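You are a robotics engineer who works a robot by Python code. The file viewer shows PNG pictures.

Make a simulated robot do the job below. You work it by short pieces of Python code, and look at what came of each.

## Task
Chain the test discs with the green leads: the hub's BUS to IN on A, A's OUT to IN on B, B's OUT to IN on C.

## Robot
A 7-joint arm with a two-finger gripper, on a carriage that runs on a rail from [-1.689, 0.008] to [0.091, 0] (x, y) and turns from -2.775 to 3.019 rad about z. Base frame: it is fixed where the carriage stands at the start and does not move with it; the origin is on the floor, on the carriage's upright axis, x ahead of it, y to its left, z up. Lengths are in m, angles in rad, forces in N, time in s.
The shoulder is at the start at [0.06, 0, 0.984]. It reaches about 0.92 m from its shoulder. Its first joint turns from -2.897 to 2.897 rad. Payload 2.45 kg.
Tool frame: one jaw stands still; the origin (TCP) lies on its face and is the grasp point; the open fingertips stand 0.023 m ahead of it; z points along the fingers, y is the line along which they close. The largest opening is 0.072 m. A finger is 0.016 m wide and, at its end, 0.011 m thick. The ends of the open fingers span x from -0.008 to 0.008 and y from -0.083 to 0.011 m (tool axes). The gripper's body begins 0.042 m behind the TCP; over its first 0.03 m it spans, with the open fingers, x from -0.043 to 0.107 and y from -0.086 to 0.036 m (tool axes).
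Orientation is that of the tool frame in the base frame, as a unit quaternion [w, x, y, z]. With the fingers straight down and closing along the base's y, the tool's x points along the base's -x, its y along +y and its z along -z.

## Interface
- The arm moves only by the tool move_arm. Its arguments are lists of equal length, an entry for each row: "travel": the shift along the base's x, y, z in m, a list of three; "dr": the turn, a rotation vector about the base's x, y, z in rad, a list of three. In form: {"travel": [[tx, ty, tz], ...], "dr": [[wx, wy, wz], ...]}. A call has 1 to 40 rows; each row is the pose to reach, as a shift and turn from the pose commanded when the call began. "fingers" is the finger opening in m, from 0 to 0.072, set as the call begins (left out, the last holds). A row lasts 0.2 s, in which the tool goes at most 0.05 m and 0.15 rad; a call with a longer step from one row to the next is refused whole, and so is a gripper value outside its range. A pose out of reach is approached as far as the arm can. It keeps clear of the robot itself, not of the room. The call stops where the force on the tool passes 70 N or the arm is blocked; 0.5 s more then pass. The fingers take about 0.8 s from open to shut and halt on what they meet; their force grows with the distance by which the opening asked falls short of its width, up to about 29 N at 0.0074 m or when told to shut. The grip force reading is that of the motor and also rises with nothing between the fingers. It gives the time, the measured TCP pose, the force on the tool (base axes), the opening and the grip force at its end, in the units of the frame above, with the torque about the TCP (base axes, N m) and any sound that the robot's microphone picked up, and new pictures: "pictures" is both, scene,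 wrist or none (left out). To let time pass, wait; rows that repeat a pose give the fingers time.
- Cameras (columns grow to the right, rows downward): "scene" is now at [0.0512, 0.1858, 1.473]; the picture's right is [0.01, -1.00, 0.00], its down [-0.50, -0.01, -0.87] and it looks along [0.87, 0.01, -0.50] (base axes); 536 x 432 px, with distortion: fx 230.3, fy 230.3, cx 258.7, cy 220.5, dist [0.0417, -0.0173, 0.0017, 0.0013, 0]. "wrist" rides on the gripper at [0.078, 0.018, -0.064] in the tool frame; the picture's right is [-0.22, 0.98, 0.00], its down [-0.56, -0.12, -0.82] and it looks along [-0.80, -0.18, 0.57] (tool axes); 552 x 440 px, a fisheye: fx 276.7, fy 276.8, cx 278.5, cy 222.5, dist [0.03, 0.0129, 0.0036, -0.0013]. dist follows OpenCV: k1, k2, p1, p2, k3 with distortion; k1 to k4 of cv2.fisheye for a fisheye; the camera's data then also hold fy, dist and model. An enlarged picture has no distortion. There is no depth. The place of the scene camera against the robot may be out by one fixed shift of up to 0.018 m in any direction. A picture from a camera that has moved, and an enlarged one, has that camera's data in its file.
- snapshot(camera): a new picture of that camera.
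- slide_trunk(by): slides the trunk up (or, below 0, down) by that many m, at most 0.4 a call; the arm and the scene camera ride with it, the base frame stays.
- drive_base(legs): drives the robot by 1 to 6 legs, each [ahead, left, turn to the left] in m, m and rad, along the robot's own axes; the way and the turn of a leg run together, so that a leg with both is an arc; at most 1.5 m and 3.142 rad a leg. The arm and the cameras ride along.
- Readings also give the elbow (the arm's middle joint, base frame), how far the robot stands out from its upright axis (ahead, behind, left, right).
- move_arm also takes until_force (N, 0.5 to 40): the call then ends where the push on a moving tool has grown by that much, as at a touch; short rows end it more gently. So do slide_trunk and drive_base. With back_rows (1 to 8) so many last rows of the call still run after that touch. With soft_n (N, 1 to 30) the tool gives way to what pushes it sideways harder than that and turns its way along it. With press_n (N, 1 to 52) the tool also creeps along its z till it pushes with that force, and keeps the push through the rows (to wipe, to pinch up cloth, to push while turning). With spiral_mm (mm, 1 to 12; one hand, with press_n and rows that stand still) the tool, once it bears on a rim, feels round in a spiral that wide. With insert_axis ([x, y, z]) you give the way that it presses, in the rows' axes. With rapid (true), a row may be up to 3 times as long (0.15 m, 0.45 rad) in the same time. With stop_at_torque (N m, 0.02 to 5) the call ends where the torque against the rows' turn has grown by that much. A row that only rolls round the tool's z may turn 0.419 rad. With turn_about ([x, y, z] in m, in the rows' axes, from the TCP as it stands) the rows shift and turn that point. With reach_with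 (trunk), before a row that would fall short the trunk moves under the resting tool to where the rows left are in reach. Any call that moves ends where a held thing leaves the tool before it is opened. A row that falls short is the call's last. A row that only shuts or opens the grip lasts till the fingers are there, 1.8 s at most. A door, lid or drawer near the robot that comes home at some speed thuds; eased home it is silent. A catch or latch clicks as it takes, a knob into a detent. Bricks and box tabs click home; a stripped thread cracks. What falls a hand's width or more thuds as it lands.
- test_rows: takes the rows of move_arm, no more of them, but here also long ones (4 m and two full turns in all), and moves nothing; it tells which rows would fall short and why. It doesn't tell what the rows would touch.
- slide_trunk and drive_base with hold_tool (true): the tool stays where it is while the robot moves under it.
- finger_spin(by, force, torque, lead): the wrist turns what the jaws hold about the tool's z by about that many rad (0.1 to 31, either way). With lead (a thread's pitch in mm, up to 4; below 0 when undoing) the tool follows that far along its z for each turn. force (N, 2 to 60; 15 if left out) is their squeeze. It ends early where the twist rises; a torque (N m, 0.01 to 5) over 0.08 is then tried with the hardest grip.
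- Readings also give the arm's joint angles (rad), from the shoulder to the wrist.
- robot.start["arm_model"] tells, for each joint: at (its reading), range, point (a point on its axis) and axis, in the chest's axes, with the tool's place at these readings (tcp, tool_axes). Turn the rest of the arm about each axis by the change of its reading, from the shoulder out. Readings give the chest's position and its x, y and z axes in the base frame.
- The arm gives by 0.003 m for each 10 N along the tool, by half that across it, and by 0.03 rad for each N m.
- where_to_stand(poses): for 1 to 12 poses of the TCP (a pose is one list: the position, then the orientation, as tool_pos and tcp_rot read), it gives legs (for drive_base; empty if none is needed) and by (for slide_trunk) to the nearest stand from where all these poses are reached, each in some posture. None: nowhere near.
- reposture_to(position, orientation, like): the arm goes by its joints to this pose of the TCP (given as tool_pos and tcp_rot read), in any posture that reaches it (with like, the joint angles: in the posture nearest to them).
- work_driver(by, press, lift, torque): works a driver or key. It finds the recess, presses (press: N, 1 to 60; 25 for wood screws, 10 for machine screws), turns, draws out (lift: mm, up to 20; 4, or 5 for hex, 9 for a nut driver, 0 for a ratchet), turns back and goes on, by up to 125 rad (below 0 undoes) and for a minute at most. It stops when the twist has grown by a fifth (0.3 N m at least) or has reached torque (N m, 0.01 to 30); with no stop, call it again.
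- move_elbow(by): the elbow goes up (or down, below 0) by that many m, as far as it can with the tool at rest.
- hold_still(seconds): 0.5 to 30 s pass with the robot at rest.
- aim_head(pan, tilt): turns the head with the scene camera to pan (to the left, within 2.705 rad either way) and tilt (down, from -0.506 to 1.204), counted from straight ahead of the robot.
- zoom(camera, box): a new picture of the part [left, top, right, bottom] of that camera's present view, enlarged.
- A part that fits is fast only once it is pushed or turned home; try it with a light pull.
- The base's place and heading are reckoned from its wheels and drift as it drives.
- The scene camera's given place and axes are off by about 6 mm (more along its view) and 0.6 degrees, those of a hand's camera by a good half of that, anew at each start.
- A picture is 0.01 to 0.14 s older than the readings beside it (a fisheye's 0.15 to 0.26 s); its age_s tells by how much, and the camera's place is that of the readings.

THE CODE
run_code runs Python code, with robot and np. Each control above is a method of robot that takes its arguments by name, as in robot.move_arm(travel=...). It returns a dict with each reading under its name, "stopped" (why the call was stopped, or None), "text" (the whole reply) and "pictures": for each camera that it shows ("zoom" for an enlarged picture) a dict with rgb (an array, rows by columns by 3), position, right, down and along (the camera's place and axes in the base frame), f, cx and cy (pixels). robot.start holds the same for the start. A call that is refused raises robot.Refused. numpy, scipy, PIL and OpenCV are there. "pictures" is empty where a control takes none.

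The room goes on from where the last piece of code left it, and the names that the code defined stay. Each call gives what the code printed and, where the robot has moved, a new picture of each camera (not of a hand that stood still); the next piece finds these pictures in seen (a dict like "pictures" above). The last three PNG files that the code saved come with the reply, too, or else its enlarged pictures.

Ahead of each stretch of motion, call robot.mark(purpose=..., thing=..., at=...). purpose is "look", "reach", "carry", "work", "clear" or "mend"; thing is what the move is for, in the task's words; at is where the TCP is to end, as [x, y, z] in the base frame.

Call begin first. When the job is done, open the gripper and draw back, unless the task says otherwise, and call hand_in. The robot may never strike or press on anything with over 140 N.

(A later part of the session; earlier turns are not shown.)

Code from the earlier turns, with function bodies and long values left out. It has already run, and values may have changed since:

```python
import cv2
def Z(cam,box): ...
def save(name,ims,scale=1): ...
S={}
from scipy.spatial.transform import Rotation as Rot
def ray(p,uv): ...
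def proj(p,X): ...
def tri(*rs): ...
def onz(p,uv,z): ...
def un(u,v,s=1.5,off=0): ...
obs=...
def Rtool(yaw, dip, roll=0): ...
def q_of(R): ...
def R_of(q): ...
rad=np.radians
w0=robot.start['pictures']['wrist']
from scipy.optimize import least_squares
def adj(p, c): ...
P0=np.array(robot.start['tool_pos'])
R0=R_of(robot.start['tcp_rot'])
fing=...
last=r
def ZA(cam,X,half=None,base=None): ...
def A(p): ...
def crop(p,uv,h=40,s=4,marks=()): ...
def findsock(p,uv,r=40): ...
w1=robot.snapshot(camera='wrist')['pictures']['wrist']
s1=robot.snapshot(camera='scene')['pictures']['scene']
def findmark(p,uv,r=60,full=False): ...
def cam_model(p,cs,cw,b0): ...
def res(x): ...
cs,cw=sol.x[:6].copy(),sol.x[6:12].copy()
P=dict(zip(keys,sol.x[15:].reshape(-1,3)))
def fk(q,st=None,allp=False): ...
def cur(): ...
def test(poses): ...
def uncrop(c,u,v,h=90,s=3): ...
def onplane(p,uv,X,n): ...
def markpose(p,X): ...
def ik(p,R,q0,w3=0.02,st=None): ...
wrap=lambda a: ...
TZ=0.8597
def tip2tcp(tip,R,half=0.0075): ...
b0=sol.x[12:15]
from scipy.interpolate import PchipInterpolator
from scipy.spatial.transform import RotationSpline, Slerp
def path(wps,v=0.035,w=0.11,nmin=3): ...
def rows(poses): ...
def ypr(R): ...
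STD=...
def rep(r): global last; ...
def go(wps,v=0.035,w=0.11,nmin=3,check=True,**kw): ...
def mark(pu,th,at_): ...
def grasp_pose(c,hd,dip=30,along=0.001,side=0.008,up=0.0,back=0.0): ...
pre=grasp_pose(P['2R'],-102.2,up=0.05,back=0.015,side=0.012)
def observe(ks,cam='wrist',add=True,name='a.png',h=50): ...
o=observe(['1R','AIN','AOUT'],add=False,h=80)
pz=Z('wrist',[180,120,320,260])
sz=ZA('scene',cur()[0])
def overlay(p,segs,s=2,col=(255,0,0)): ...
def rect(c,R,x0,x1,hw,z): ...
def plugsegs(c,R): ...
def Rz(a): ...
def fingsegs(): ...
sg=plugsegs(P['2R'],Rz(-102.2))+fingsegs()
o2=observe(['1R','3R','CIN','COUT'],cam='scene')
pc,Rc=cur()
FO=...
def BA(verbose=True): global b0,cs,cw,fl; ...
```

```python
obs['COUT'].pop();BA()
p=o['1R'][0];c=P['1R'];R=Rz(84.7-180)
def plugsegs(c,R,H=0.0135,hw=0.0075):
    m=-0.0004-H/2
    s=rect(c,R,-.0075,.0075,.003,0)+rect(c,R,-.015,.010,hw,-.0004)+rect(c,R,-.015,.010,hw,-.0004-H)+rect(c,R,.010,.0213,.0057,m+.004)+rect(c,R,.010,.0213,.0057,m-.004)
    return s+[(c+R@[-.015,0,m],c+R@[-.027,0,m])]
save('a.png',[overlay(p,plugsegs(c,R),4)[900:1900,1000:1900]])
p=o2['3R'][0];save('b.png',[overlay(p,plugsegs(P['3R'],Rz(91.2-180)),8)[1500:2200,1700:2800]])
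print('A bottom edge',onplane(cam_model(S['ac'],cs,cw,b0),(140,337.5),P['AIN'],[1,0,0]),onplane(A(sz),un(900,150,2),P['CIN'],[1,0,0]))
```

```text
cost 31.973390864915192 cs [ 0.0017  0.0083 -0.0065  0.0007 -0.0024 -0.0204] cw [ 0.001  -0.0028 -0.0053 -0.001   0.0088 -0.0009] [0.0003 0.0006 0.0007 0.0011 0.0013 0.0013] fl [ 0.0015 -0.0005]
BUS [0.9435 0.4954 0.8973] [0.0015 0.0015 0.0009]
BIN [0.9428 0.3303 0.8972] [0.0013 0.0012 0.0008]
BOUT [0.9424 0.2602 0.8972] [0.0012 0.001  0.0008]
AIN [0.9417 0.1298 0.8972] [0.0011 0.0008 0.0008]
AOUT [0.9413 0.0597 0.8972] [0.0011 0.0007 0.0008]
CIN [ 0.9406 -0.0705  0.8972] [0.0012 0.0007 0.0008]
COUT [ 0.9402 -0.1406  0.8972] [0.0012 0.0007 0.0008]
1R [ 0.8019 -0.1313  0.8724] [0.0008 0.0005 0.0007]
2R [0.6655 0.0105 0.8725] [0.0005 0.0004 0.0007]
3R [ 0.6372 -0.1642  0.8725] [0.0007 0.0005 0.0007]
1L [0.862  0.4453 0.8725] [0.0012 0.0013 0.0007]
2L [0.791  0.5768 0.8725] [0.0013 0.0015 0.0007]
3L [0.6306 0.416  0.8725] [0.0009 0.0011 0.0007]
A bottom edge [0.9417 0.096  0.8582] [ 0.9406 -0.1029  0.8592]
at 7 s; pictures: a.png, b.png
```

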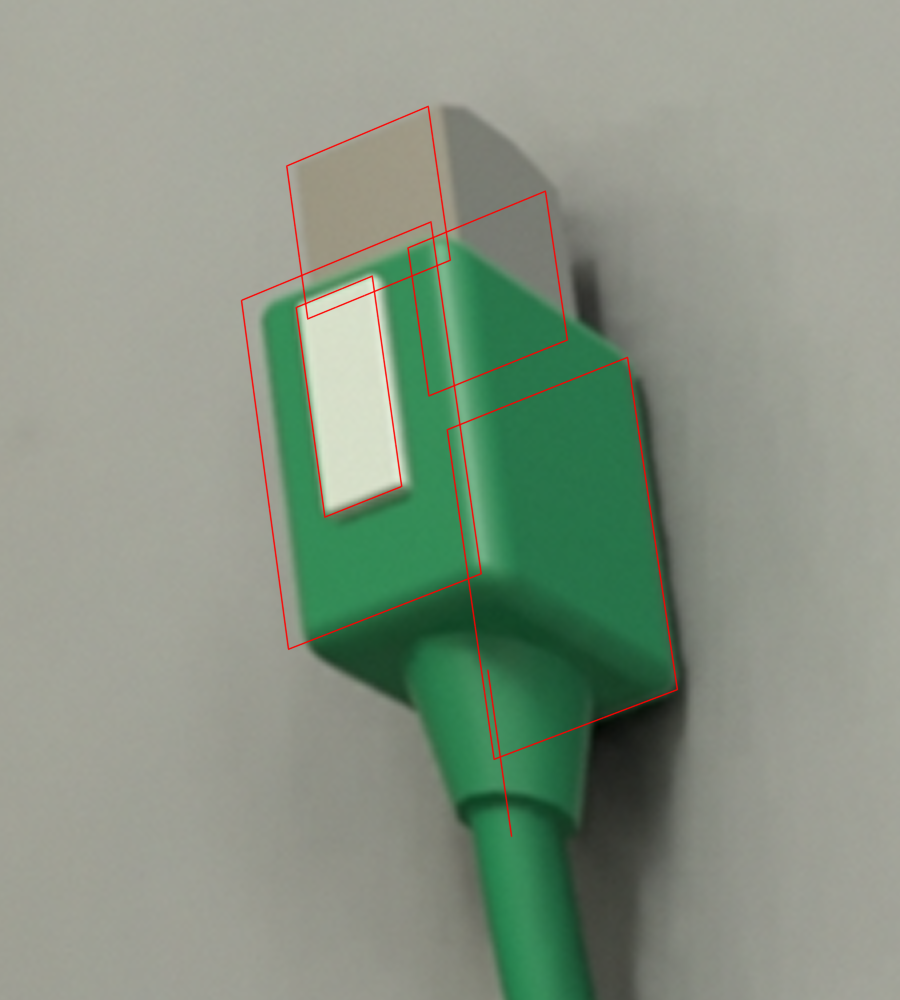

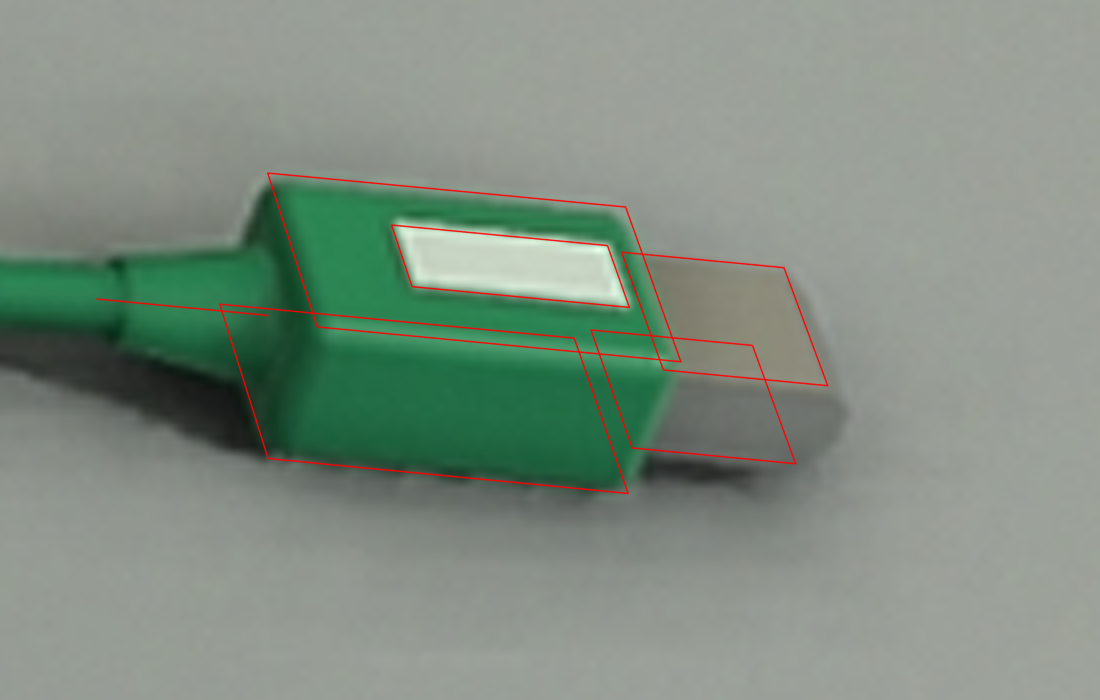

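```python
TZ=0.8577
def tip2tcp(tip,R,half=0.0075): return np.array(tip)-R[:,2]*0.024+R[:,1]*half
def plugsegs(c,R,H=0.014,hw=0.0075):
    m=-0.0007-H/2
    s=rect(c,R,-.0075,.0075,.003,0)+rect(c,R,-.015,.010,hw,-.0007)+rect(c,R,.010,.0213,.00575,m+.004)+rect(c,R,.010,.0213,.00575,m-.004)
    return s+[(c+R@[-.015,0,m],c+R@[-.027,0,m])]
g=grasp_pose(P['2R'],-102.2,side=0.008,up=0.0003)
mark('reach','green lead: plug for IN on A',g[0])
go([grasp_pose(P['2R'],-102.2,up=0.012,back=0.002,side=0.0105),g],v=0.012)
pz=Z('wrist',[200,110,330,240]);pz['cam']='wrist'
im1=overlay(pz,plugsegs(P['2R'],Rz(-102.2)),1.5)
def grip(f,n=1): return rep(robot.move_arm(travel=[[0,0,0]]*n,dr=[[0,0,0]]*n,fingers=f))
if np.linalg.norm(last['ft_force'])<3:
    grip(0.0)
pz2=Z('wrist',[200,110,330,240]);pz2['cam']='wrist'
save('a.png',[im1,overlay(pz2,plugsegs(P['2R'],Rz(-102.2)),1.5)]);print(g[0])
```

```text
t 9.1 pos [0.6624, 0.0325, 0.8779] ypr [-102.24   29.93    0.24] F [-1.5, 1.0, 5.9] T [-0.04, 0.07, -0.02] open 0.0304 0.0 
  q [0.278, 0.925, -0.134, 1.546, -1.302, 1.634, -1.134] elbow [0.4645, 0.1452, 1.1976] base [0.089, 0.0003, 0.626] 0.9836 stop None {"joints allow a turn about the tool's z of": [5.76, -1.745]} []
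[0.6619 0.0315 0.8784]
at 9 s; pictures: scene, wrist, a.png
```

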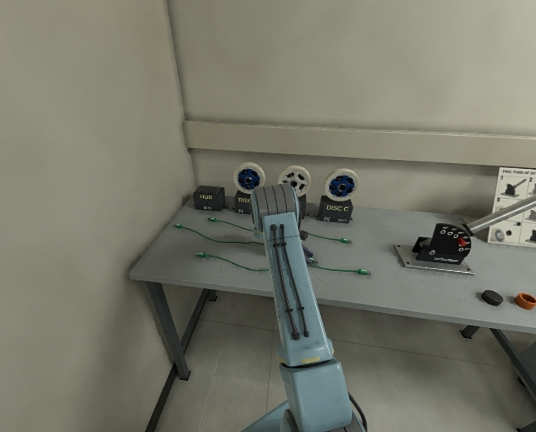

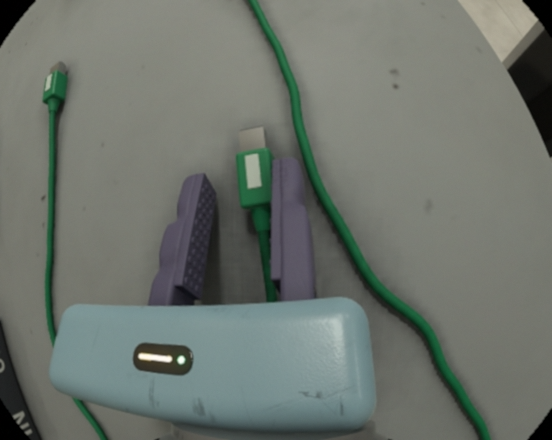

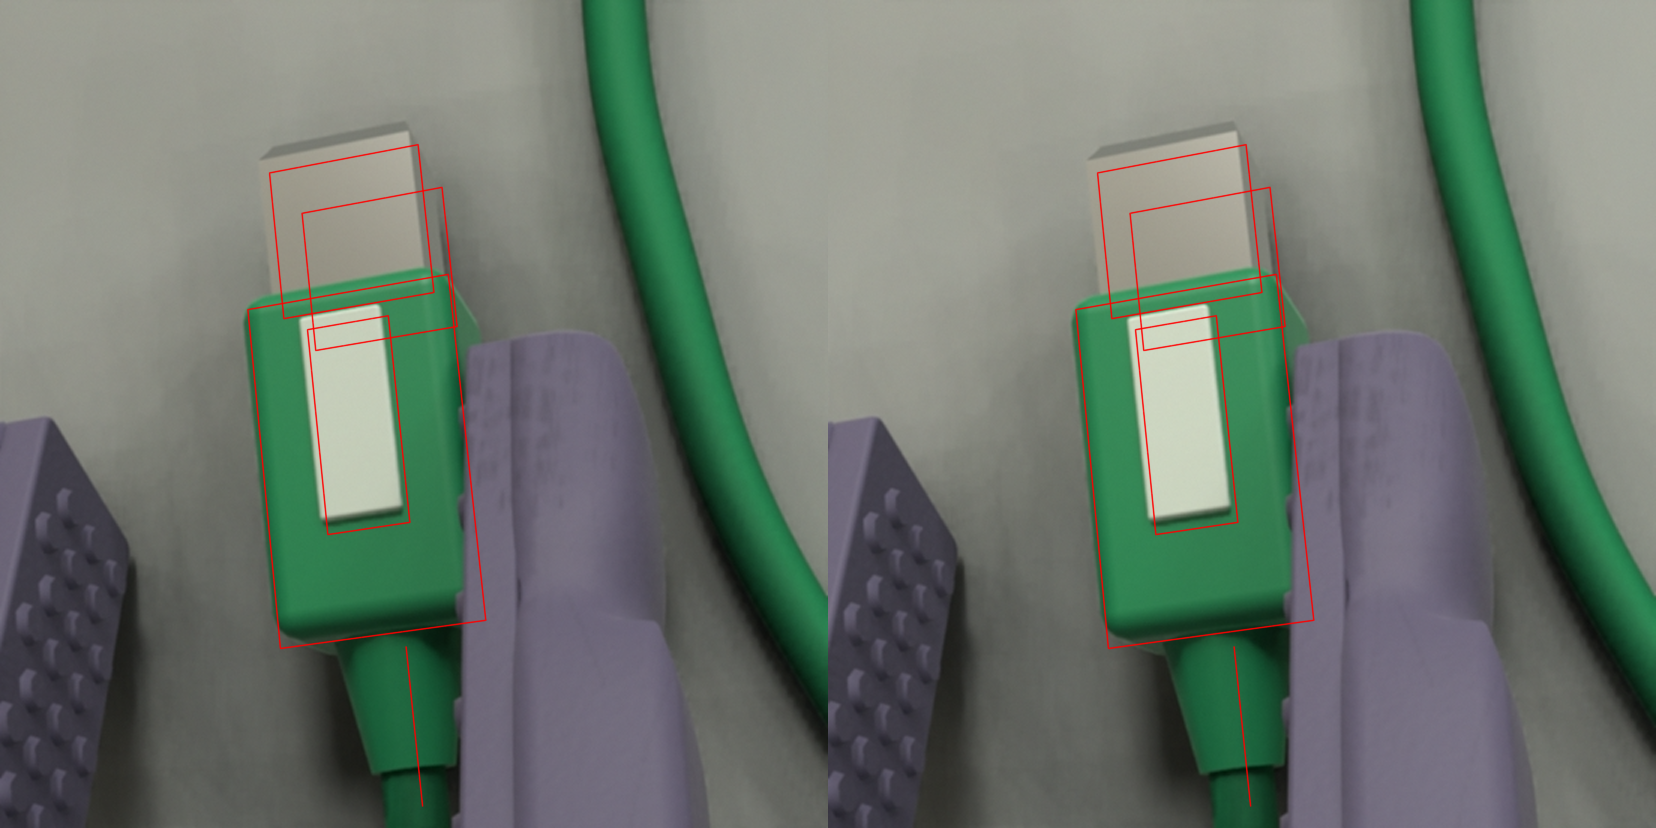

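```python
def rel(d,n=1,dr=(0,0,0),**kw):
    d=np.array(d,float);dr=np.array(dr,float)
    return rep(robot.move_arm(travel=[list(d*(i+1)/n) for i in range(n)],dr=[list(dr*(i+1)/n) for i in range(n)],**kw))
rel([0,0,0.0018],fingers=0.0)
def WZ(box=(200,110,330,240)):
    p=Z('wrist',box);p['cam']='wrist';p['tool']=cur();return p
pg=WZ();save('a.png',[overlay(pg,plugsegs(P['2R'],Rz(-102.2)),2)])
```

```text
t 9.8 pos [0.6637, 0.0318, 0.8788] ypr [-101.98   29.93    0.3 ] F [-0.2, -0.7, 0.8] T [-0.01, 0.02, 0.04] open 0.0147 28.9 
  q [0.278, 0.925, -0.136, 1.546, -1.302, 1.632, -1.136] elbow [0.4632, 0.1501, 1.1966] base [0.089, 0.0003, 0.626] 0.9826 stop None {"joints allow a turn about the tool's z of": [5.76, -1.745]} []
at 10 s; pictures: scene, wrist, a.png
```

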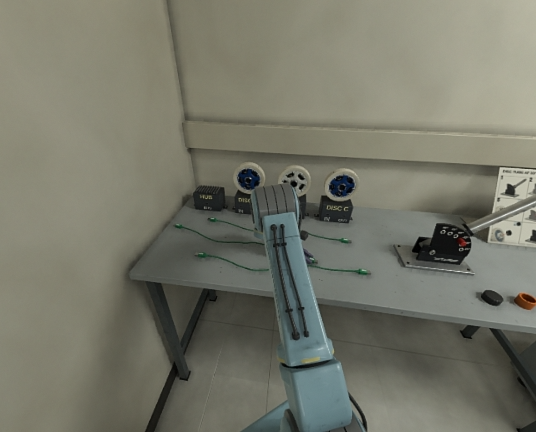

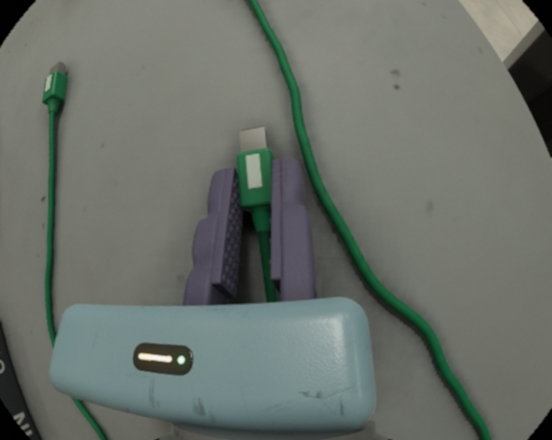

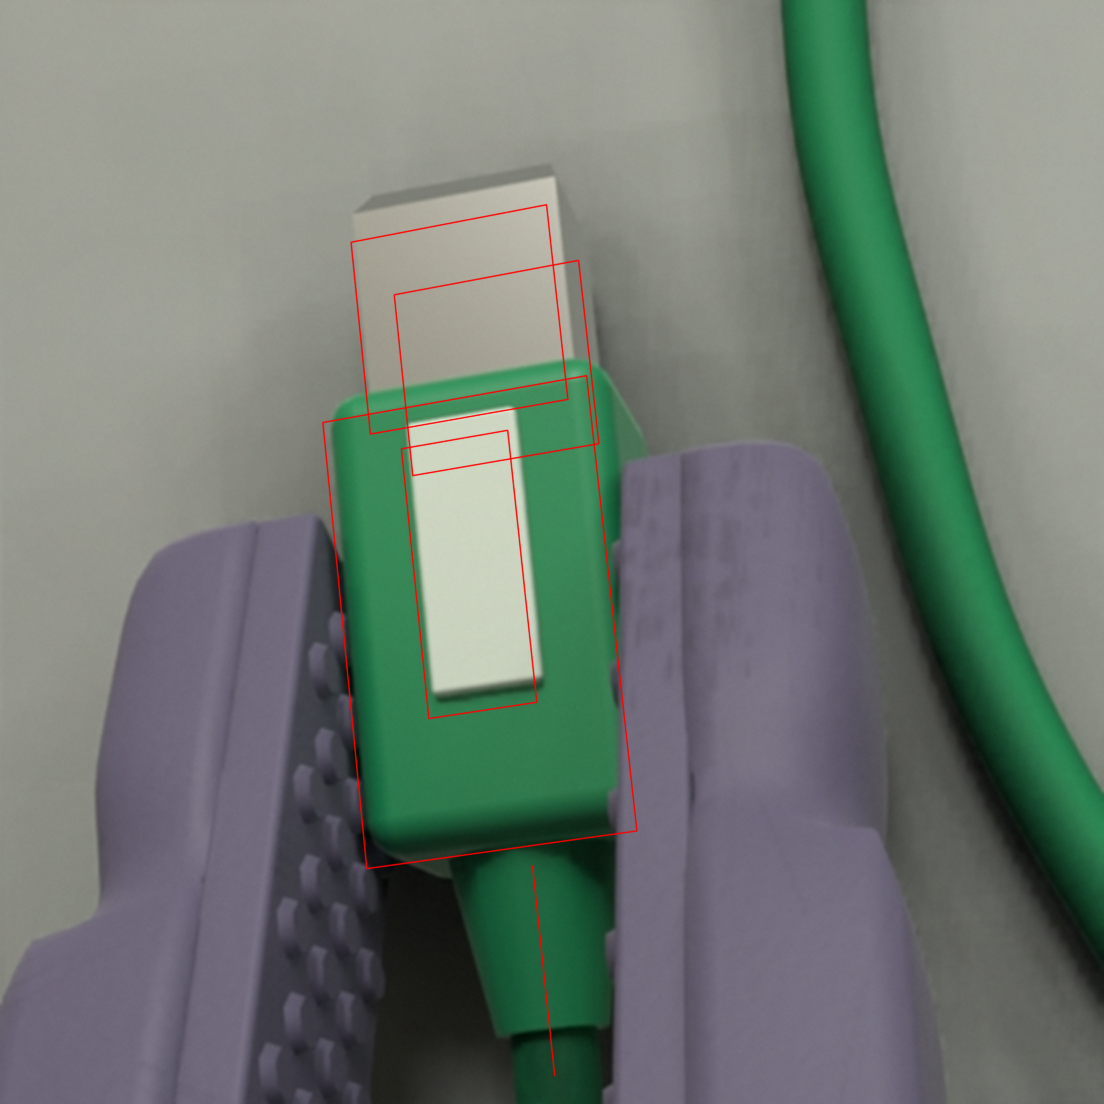

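```python
TZ=0.8585;MZ=TZ+0.0147
q=A(pg);mc=[un(*a,2) for a in [(408.5,423),(516,406.5),(543,678),(433,694)]];nc=[un(*a,2) for a in [(353.5,212.5),(555,177)]]
M=np.array([onz(q,u,MZ) for u in mc]);c=M.mean(0);d=M[:2].mean(0)-M[2:].mean(0);hd=np.degrees(np.arctan2(d[1],d[0]));print(c,hd)
Rp=Rz(hd);print((M-c)@Rp)
print((np.array([onz(q,u,MZ-.0037) for u in nc+[un(371,393,2),un(576,358,2)]])-c)@Rp)
print((np.array([onz(q,un(*u,2),MZ-.0047) for u in [(374,196),(551,164)]])-c)@Rp)
print((np.array([onz(q,un(*u,2),MZ-.0077) for u in [(496,1036),(608,1026),(452,865),(512,1060),(600,1060)]])-c)@Rp)
pt,Rt=cur();print('in tool',Rt.T@(c-pt))
# plug frame: origin at nose tip centre
def hold_from(c,Rp,tool):
    pt,Rt=tool;return Rt.T@(c+Rp@[0.0240,0,-0.0077]-pt),Rt.T@Rp
Rrel=Rtool(0,rad(29.93)).T
H=hold_from(c,Rt@Rrel,cur());print(H)
def tool_for(nose,Rp=np.eye(3)):
    R=Rp@H[1].T;return np.array(nose)-R@H[0],R
so=tool_for(P['AIN']+[-0.012,0,0.001],Rz(-0.25));print(so[0])
w=[(cur()[0]+[0.005,0.005,0.045],Rtool(rad(-95),rad(30))),([0.80,0.10,0.94],Rtool(rad(-25),rad(30))),so]
print(robot.test_rows(**rows(path(w)))['text'])
def ik3(p,R,q0,j3):
    def f(q):
        a,B=fk(q);return np.r_[(a-p)*5,Rot.from_matrix(B@R.T).as_rotvec(),0.1*(q[2]-j3),0.0005*(q-q0)]
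    s=least_squares(f,np.array(q0,float));return s.x,np.linalg.norm(fk(s.x)[0]-p)
for j3 in (-0.3,-0.14,0,0.2,0.4): print(j3,ik3(*so,[0.5,0.96,j3,1.33,-2,0.3,-1],j3))
```

```text
[0.6646 0.0096 0.8732] -102.76609962841074
[[ 0.0075  0.003   0.    ]
 [ 0.0074 -0.003   0.    ]
 [-0.0075 -0.003   0.    ]
 [-0.0075  0.003   0.    ]]
[[ 0.0215  0.0061 -0.0037]
 [ 0.0214 -0.0057 -0.0037]
 [ 0.0109  0.006  -0.0037]
 [ 0.011  -0.0058 -0.0037]]
[[ 0.0228  0.0051 -0.0047]
 [ 0.0227 -0.0053 -0.0047]]
[[-0.0255  0.0034 -0.0077]
 [-0.0257 -0.0031 -0.0077]
 [-0.0156  0.005  -0.0077]
 [-0.0269  0.0026 -0.0077]
 [-0.0275 -0.0024 -0.0077]]
in tool [ 0.0059 -0.0055  0.0214]
(array([ 0.0112, -0.0055,  0.0461]), array([[ 0.4989, -0.    ,  0.8666],
       [ 0.    , -1.    ,  0.    ],
       [ 0.8666, -0.    , -0.4989]]))
[0.8842 0.1245 0.9115]
every row is in reach
-0.3 (array([ 0.2969,  0.9194, -0.2999,  1.4633, -3.1859,  0.2875,  0.1792]), np.float64(1.2021582424734836e-07))
-0.14 (array([ 0.3909,  0.9028, -0.1399,  1.4633, -2.9231,  0.3052, -0.1909]), np.float64(1.0509981659065496e-07))
0 (array([ 0.4744,  0.8982,  0.    ,  1.4632, -2.7463,  0.3408, -0.471 ]), np.float64(9.00935693792426e-08))
0.2 (array([ 0.5934,  0.9076,  0.2   ,  1.4632, -2.5843,  0.414 , -0.7933]), np.float64(6.165486062755751e-08))
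0.4 (array([ 0.7092,  0.9362,  0.4   ,  1.4632, -2.5035,  0.5049, -1.0492]), np.float64(4.002007659143374e-08))
at 10 s; pictures: scene, wrist
```

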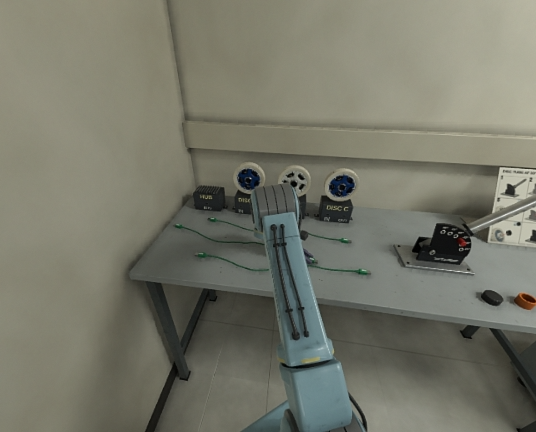

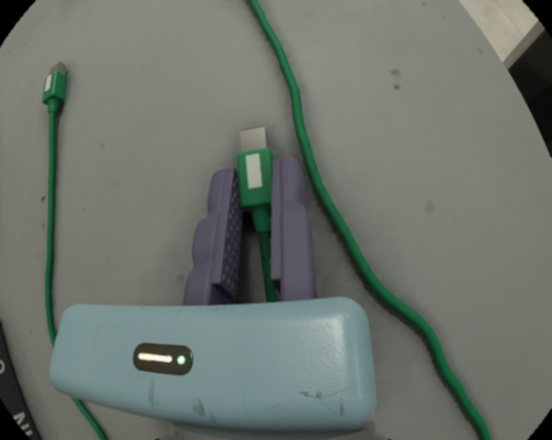

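```python
def camrel(p,pos,q):
    R=R_of(q) if len(q)==4 else q;Rc=np.c_[p['right'],p['down'],p['along']]
    return R.T@(p['position']-pos),Rot.from_matrix(R.T@Rc).as_rotvec()
print(camrel(w0,P0,robot.start['tcp_rot']))
print(camrel(w1,np.array([0.5473,0.0611,1.1877]),[0.0,-0.309,0.951,0.0]))
print(camrel(o['1R'][0],pc,Rc))
print(camrel(pz,np.array([0.6624,0.0325,0.8779]),Rtool(*rad([-102.24,29.93,0.24]))),pz['position'])
print(camrel(pg,*cur()),pg['position'])
print(robot.snapshot(camera='wrist')['pictures']['wrist']['position'])
print(fk(last['joint angles'])[0],last['chest position'],last['trunk travel left (down, up)'])
print(s1['position'],sz['position'],seen['scene']['position'])
```

```text
(array([ 0.0778,  0.0164, -0.0631]), array([-0.6827, -0.8522,  1.6353]))
(array([ 0.0792,  0.018 , -0.0633]), array([-0.6808, -0.8523,  1.6378]))
(array([ 0.0791,  0.0172, -0.0615]), array([-0.6814, -0.8541,  1.6313]))
(array([ 0.0794,  0.0174, -0.0622]), array([-0.6806, -0.8537,  1.6318])) [0.6481 0.0502 0.9777]
(array([ 0.0796,  0.0193, -0.063 ]), array([-0.6848, -0.8488,  1.6367])) [0.6475 0.0505 0.9791]
[0.6475 0.0505 0.9791]
[0.6629 0.0318 0.8781] [0.0885, 0.0001, 0.9826] [-0.467, 0.123]
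[0.0386 0.1278 1.464 ] [0.0384 0.1277 1.464 ] [0.0386 0.1278 1.4633]
at 10 s; pictures: none, as the robot has not moved
```

```python
CT=np.array([0.0790,0.0177,-0.0626]);CR=Rot.from_rotvec([-0.6821,-0.8522,1.6346]).as_matrix()
def tool_from_cam(p):
    R=Rot.from_matrix(np.c_[p['right'],p['down'],p['along']]@CR.T).as_matrix();return np.array(p['position'])-R@CT,R
def intool(p):
    q=dict(p);q['position']=CT.copy();q['right'],q['down'],q['along']=CR.T;return adj(q,cw)
EST=[None,None]
def fuse(pred=None):
    a=(np.array(last['tool_pos']),R_of(last['tcp_rot']));b=tool_from_cam(robot.snapshot(camera='wrist')['pictures']['wrist'])
    L=[a,b]+([pred,pred] if pred is not None and np.linalg.norm(pred[0]-(a[0]+b[0])/2)<0.002 else [])
    EST[:]=[np.mean([l[0] for l in L],0),Rot.from_matrix([l[1] for l in L]).mean().as_matrix()]
    print('  est',EST[0],np.round(ypr(EST[1]),2),'cam',b[0],'pred',None if pred is None else pred[0])
def cur(): return EST[0].copy(),EST[1].copy()
def mv(rw,**kw):
    p,R=cur();pred=(p+rw['travel'][-1],Rot.from_rotvec(rw['dr'][-1]).as_matrix()@R)
    r=rep(robot.move_arm(**rw,**kw));fuse(pred if r['stopped'] is None and 'press_n' not in kw and 'soft_n' not in kw else None);return r
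def go(wps,v=0.035,w=0.11,nmin=3,check=True,**kw):
    rw=rows(path(wps,v,w,nmin))
    if check:
        t=robot.test_rows(**rw)
        if 'every row' not in t['text']: print('NOT RUN',t['text']);raise RuntimeError('short')
    return mv(rw,**kw)
def rel(d,n=1,dr=(0,0,0),**kw):
    d=np.array(d,float);dr=np.array(dr,float)
    return mv(dict(travel=[list(d*(i+1)/n) for i in range(n)],dr=[list(dr*(i+1)/n) for i in range(n)]),**kw)
fuse()
tc=tool_from_cam(pg);H=hold_from(c,tc[1]@Rrel,tc);print(H[0])
so=tool_for(P['AIN']+[-0.010,0,0.0008],Rz(-0.25))
w=[(cur()[0]+[0.005,0.005,0.04],Rtool(rad(-95),rad(30))),([0.80,0.10,0.935],Rtool(rad(-20),rad(30))),so]
print(robot.test_rows(**rows(path(w)+[tool_for(P['AIN']+[0.016,0,0])]))['text'])
mark('carry','green lead: plug to IN on A',so[0])
go(w)
pa=WZ((190,60,340,210));save('a.png',[pa],2)
```

```text
est [0.6628 0.032  0.8791] [-102.12   29.93    0.23] cam [0.6619 0.0322 0.8794] pred None
[ 0.0106 -0.0075  0.0463]
every row is in reach
t 14.1 pos [0.8863, 0.1221, 0.9128] ypr [-0.03 30.41 -0.43] F [0.7, 0.2, -0.7] T [0.03, -0.01, 0.0] open 0.0147 28.9 
  q [0.553, 0.906, 0.124, 1.45, -2.615, 0.367, -0.703] elbow [0.4793, 0.0666, 1.2033] base [0.089, 0.0003, 0.626] 0.9842 stop None {"joints allow a turn about the tool's z of": [5.236, -2.618]} []
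  est [0.8849 0.1211 0.9129] [-0.17 30.41 -0.51] cam [0.8835 0.1202 0.9129] pred [0.8862 0.1225 0.9119]
at 14 s; pictures: scene, wrist, a.png
```

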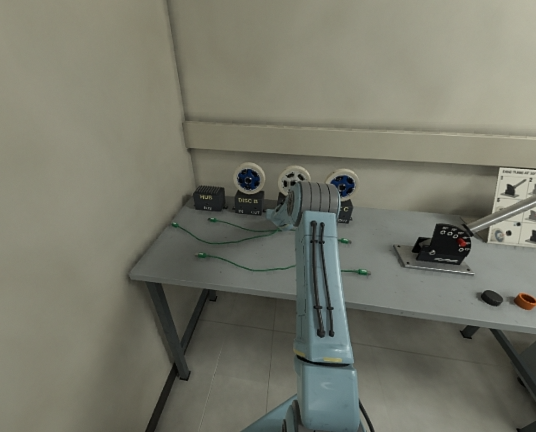

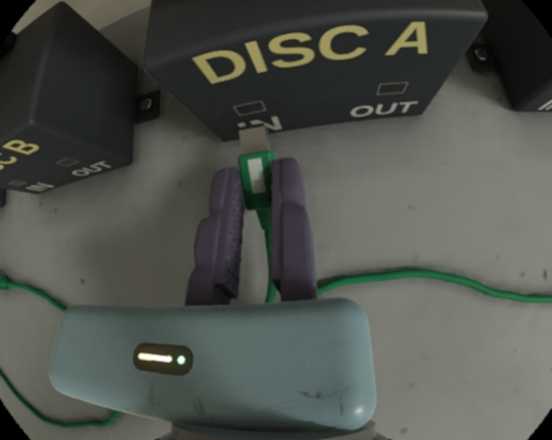

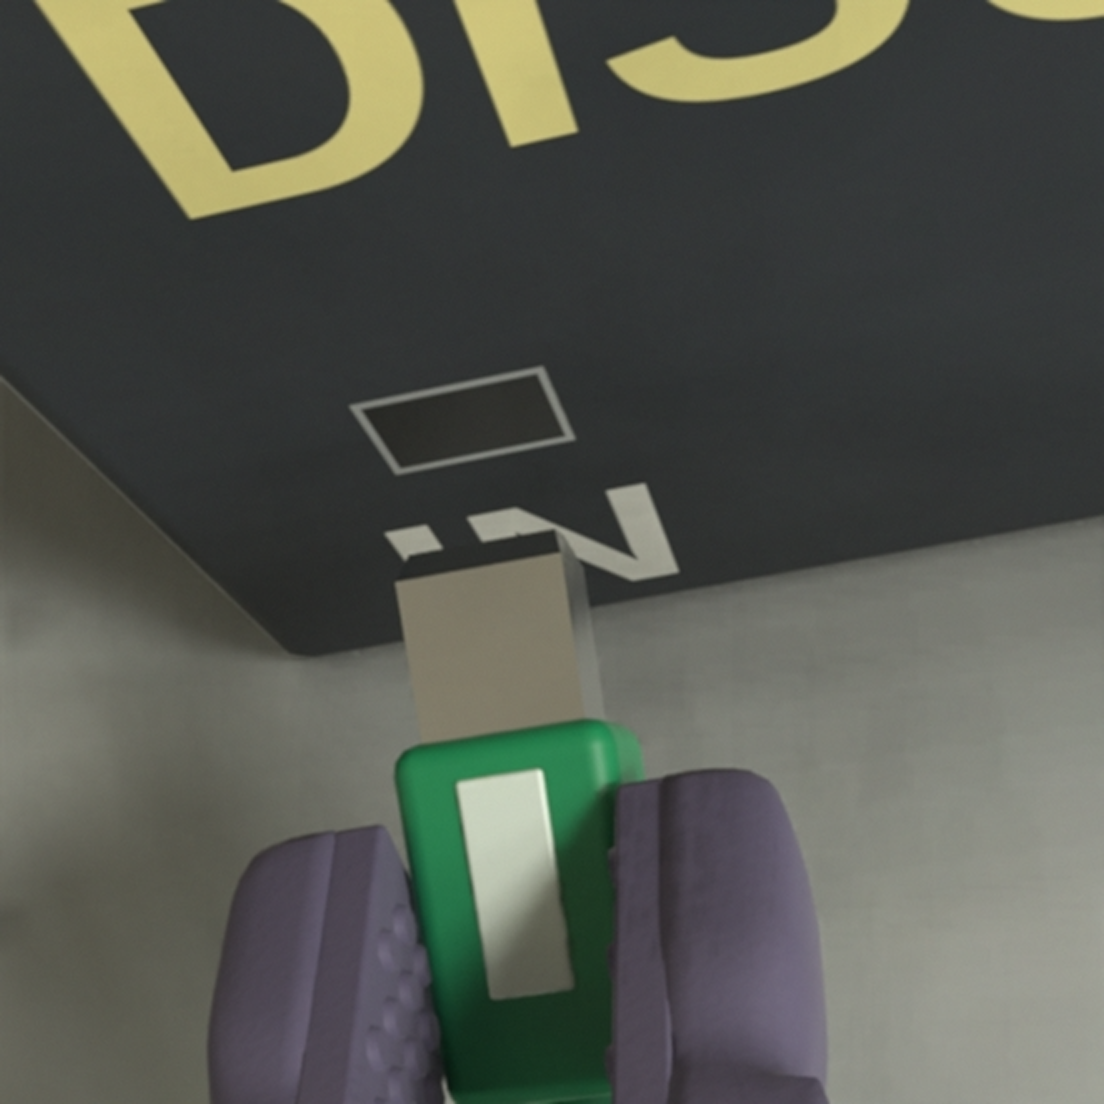

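```python
pg2=WZ();save('a.png',[pg2],2)
za=WZ((205,65,295,155));zb=WZ((345,45,435,135));save('b.png',[za,zb],1.5)
save('c.png',[(pg['rgb']*0.5+pg2['rgb']*0.5).astype(np.uint8)],2)
```

```text
at 14 s; pictures: a.png, b.png, c.png
```

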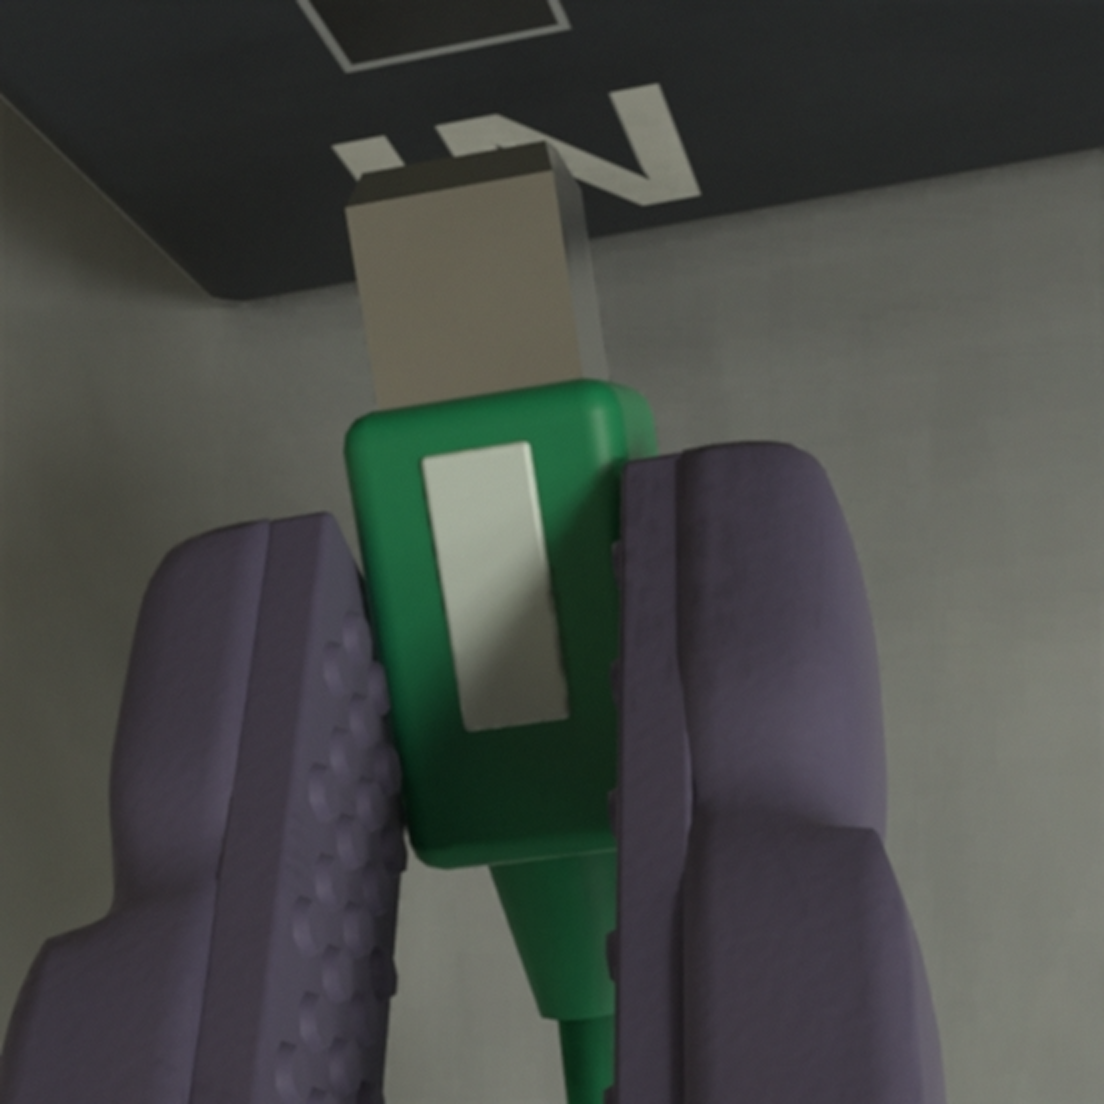

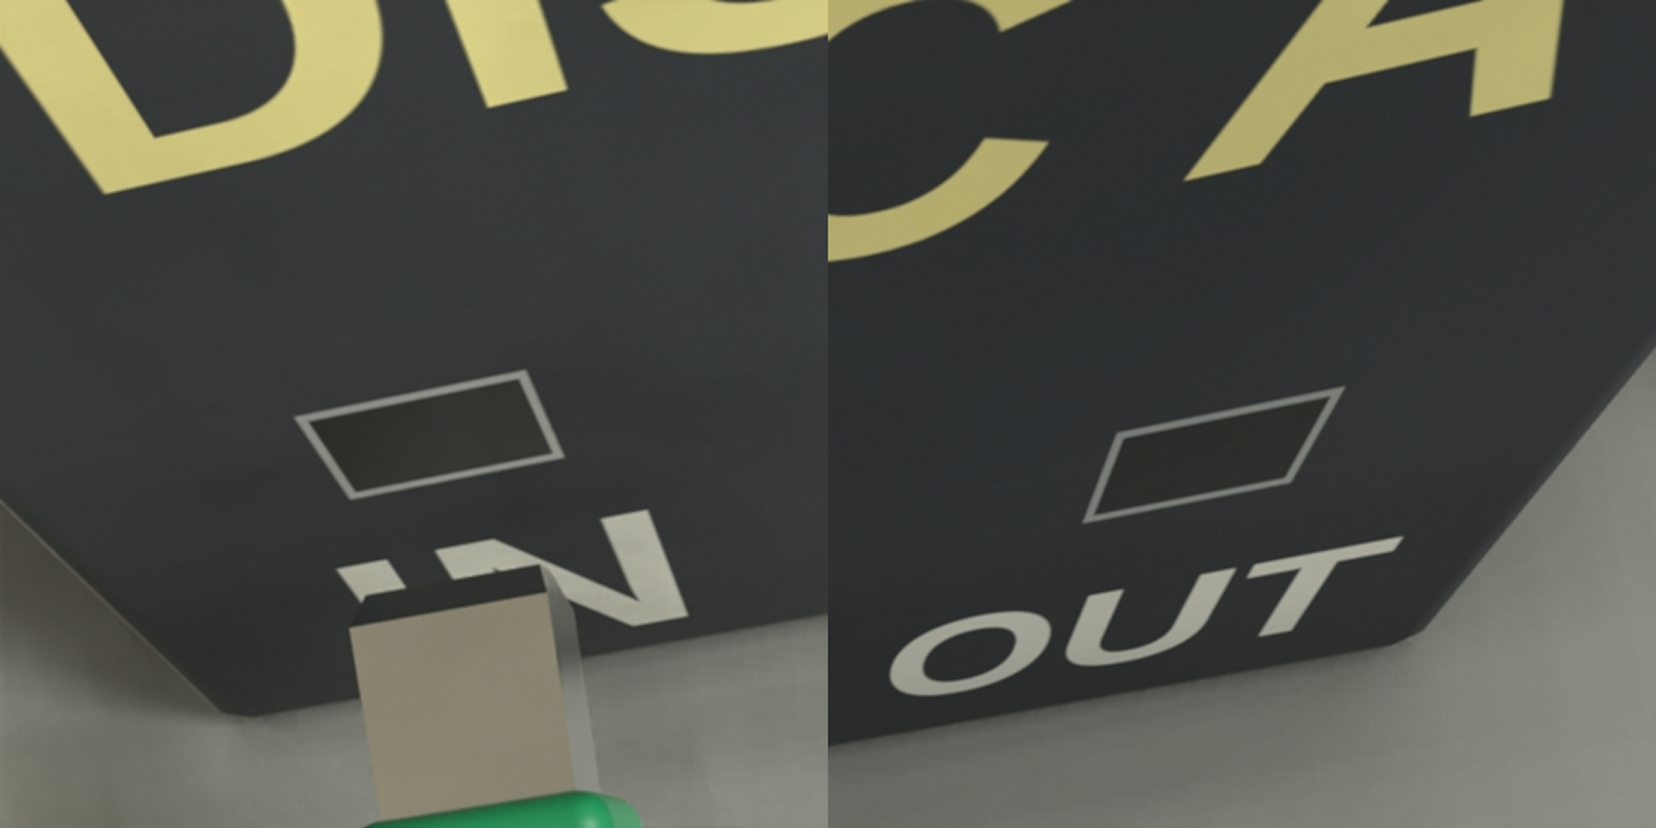

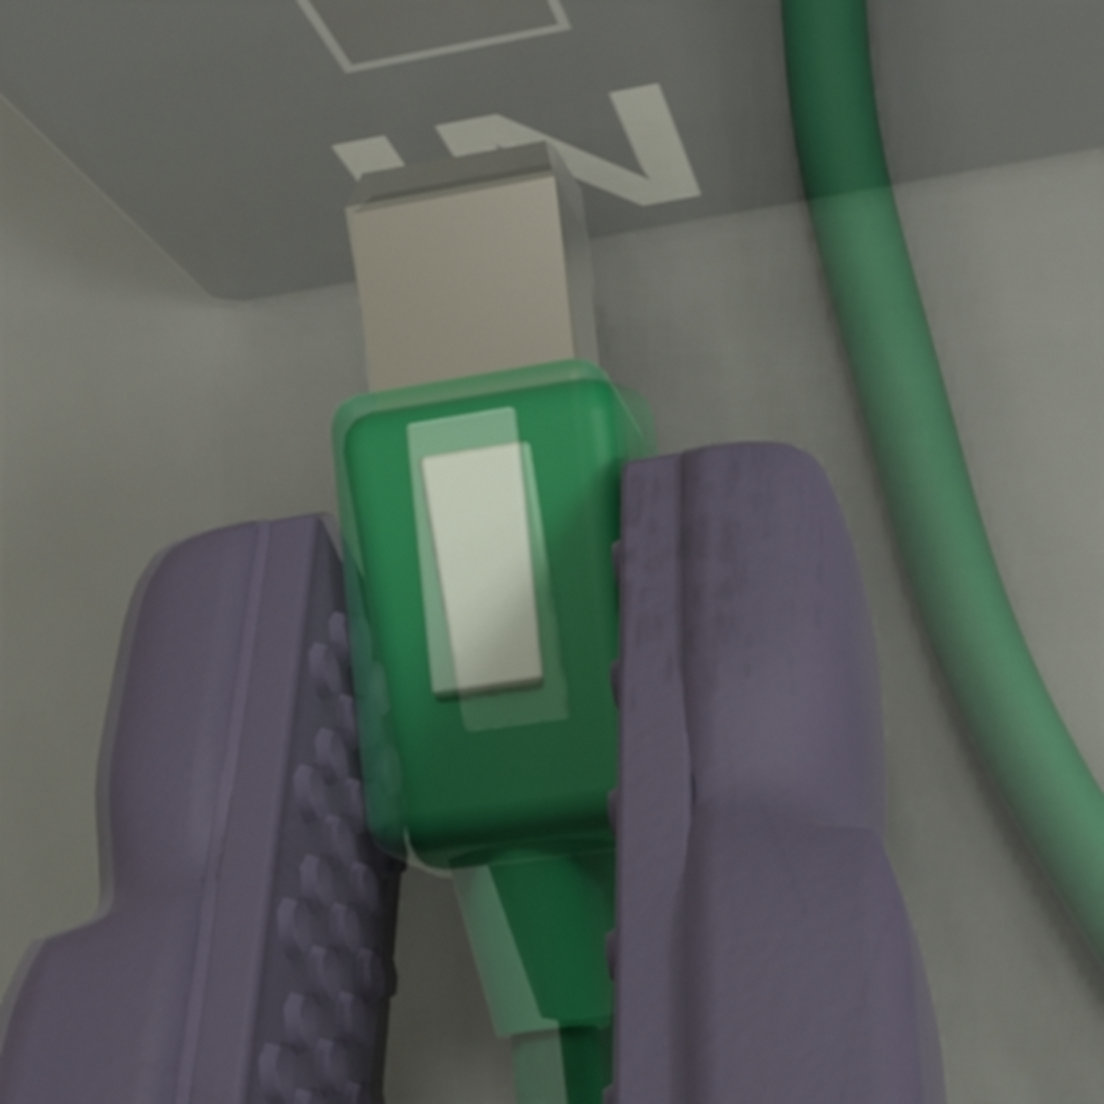

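```python
PM={'mFL':[.0075,.003,0],'mFR':[.0075,-.003,0],'mRR':[-.0075,-.003,0],'mRL':[-.0075,.003,0],
'nL':[.0215,.0059,-.0037],'nR':[.0215,-.0059,-.0037],'tL':[.0228,.0052,-.0047],'tR':[.0228,-.0052,-.0047],'nRb':[.0215,-.0059,-.0117],'rL':[-.0256,.0033,-.0077],'rR':[-.0256,-.0033,-.0077]}
f1=dict(mFL=(408.5,423),mFR=(516,406.5),mRR=(543,678),mRL=(433,694),nL=(353.5,212.5),nR=(555,177),tL=(374,196),tR=(551,164),rL=(496,1036),rR=(608,1026))
f2=dict(mFL=(422,458),mFR=(529,441.5),mRR=(569,717),mRL=(466,731),nL=(345,208),nR=(553,170),tL=(361,175),tR=(546,141),nRb=(581,186),rL=(541,1015))
def Rplug(yaw,pitch,roll=0): return Rot.from_euler('ZYX',[yaw,-pitch,roll],degrees=True).as_matrix()
R30=Rtool(0,rad(30))
def fitplug(p,f,s=2,yprior=0.0005,yawprior=1.0,rollprior=1.0,y0=0.0073,verbose=True):
    # frame: tool at dip 30, heading 0, TCP at origin
    q=intool(p);X=np.array([PM[k] for k in f]);U=np.array([un(*f[k],s) for k in f]);wt=np.array([[0.4 if k[0]=='r' else 1] for k in f])
    def res(x):
        Y=(x[:3]+X@Rplug(*x[3:]).T)@R30
        return np.r_[((proj(q,Y)-U)*wt).ravel()/0.6,(x[1]-y0)/yprior,x[3]/yawprior,x[5]/rollprior]
    s_=least_squares(res,[0.02,0.007,-0.005,0,5,0],x_scale=[.001]*3+[1]*3);x=s_.x
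    if verbose:print('mark',x[:3],'yaw,pitch,roll',x[3:],'cost',s_.cost,'sd',np.sqrt(np.diag(np.linalg.inv(s_.jac.T@s_.jac))))
    return x
x1=fitplug(pg,f1);x2=fitplug(pg2,f2)
# joint refinement of the model
def setPM(m):
    nx,nw,nz,tl,tw,rx,hz=m
    PM.update(nL=[nx,nw,-hz+nz],nR=[nx,-nw,-hz+nz],tL=[nx+tl,nw-tw,-hz+nz-tw],tR=[nx+tl,-nw+tw,-hz+nz-tw],nRb=[nx,-nw,-hz-nz],rL=[rx,.0032,-hz+.0007],rR=[rx,-.0032,-hz-.0007])
m0=np.array([.0215,.0059,.004,.002,.0007,-.0256,.0077])
def res(x):
    setPM(x[12:]);r=[]
    for p,f,y in ((pg,f1,x[:6]),(pg2,f2,x[6:12])):
        X=np.array([PM[k] for k in f]);U=np.array([un(*f[k],2) for k in f]);r+=[(proj(intool(p),(y[:3]+X@Rplug(*y[3:]).T)@R30)-U).ravel()/0.6,[y[3],y[5]]]
    return np.concatenate(r+[(x[12:]-m0)/0.0006,[x[4]/1.0]])
s_=least_squares(res,np.r_[x1,x2,m0],x_scale='jac');print(s_.cost,s_.x);setPM(s_.x[12:])
def quadc(c):
    c=np.c_[np.array(c),np.ones(4)];x=np.cross(np.cross(c[0],c[2]),np.cross(c[1],c[3]));return x[:2]/x[2]
ca=[un(*a) for a in [(294,417),(527,369),(565,457.5),(351,500)]];cb=[un(*a,off=828) for a in [(1116,433),(1346,386),(1290,483.5),(1082,524)]]
print(onz(A(za),quadc(ca),0.898),onz(A(zb),quadc(cb),0.898))
Xa=onz(A(za),quadc(ca),0.898);print(np.array([onplane(A(za),u,Xa,[1,0,0]) for u in ca+[un(*a) for a in [(309,421),(520,378),(552,453.5),(356,493)]]])-Xa)
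```

```text
mark [ 0.0215  0.0076 -0.0065] yaw,pitch,roll [-0.4314 -0.1112  0.4463] cost 13.607918311132014 sd [0.0001 0.0001 0.0003 0.114  0.309  0.3935]
mark [ 0.0198  0.0071 -0.0088] yaw,pitch,roll [-1.035  17.4075 -0.0698] cost 38.38901936760822 sd [0.0001 0.0001 0.0002 0.1349 0.3349 0.394 ]
55.521043777146 [ 0.0217  0.0077 -0.007  -0.3498 -0.3128  0.8163  0.0201  0.0073 -0.0096 -0.7875 16.9503 -0.3566  0.0217  0.006   0.0038  0.0015  0.0008 -0.0257  0.0078]
[0.9399 0.1286 0.898 ] [0.9398 0.0585 0.898 ]
[[ 0.      0.0072  0.0053]
 [ 0.     -0.0072  0.0053]
 [ 0.     -0.0071 -0.0053]
 [ 0.      0.0071 -0.0053]
 [ 0.      0.0065  0.0046]
 [ 0.     -0.0066  0.0046]
 [ 0.     -0.0065 -0.0045]
 [ 0.      0.0066 -0.0046]]
at 14 s; pictures: none, as the robot has not moved
```

```python
rep(robot.hold_still(seconds=1.5));fuse(cur())
pg3=WZ();save('a.png',[pg3,np.clip(128+2*(pg3['rgb'].astype(int)-pg2['rgb']),0,255).astype(np.uint8)],1.5)
sz=ZA('scene',[0.82,0.42,0.87],half=50);save('b.png',[sz],2)
```

```text
t 15.6 pos [0.8862, 0.122, 0.9129] ypr [-0.39 30.25 -0.53] F [0.1, 0.2, 0.3] T [-0.01, 0.0, -0.02] open 0.0147 29.0 
  q [0.553, 0.906, 0.124, 1.452, -2.615, 0.368, -0.705] elbow [0.4796, 0.065, 1.2027] base [0.089, 0.0003, 0.626] 0.9842 stop None {'mean force': [0.07, 0.06, -0.3]} []
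  est [0.8848 0.1211 0.9129] [-0.28 30.37 -0.53] cam [0.8834 0.1201 0.9131] pred [0.8849 0.1211 0.9129]
at 16 s; pictures: scene, wrist, a.png, b.png
```

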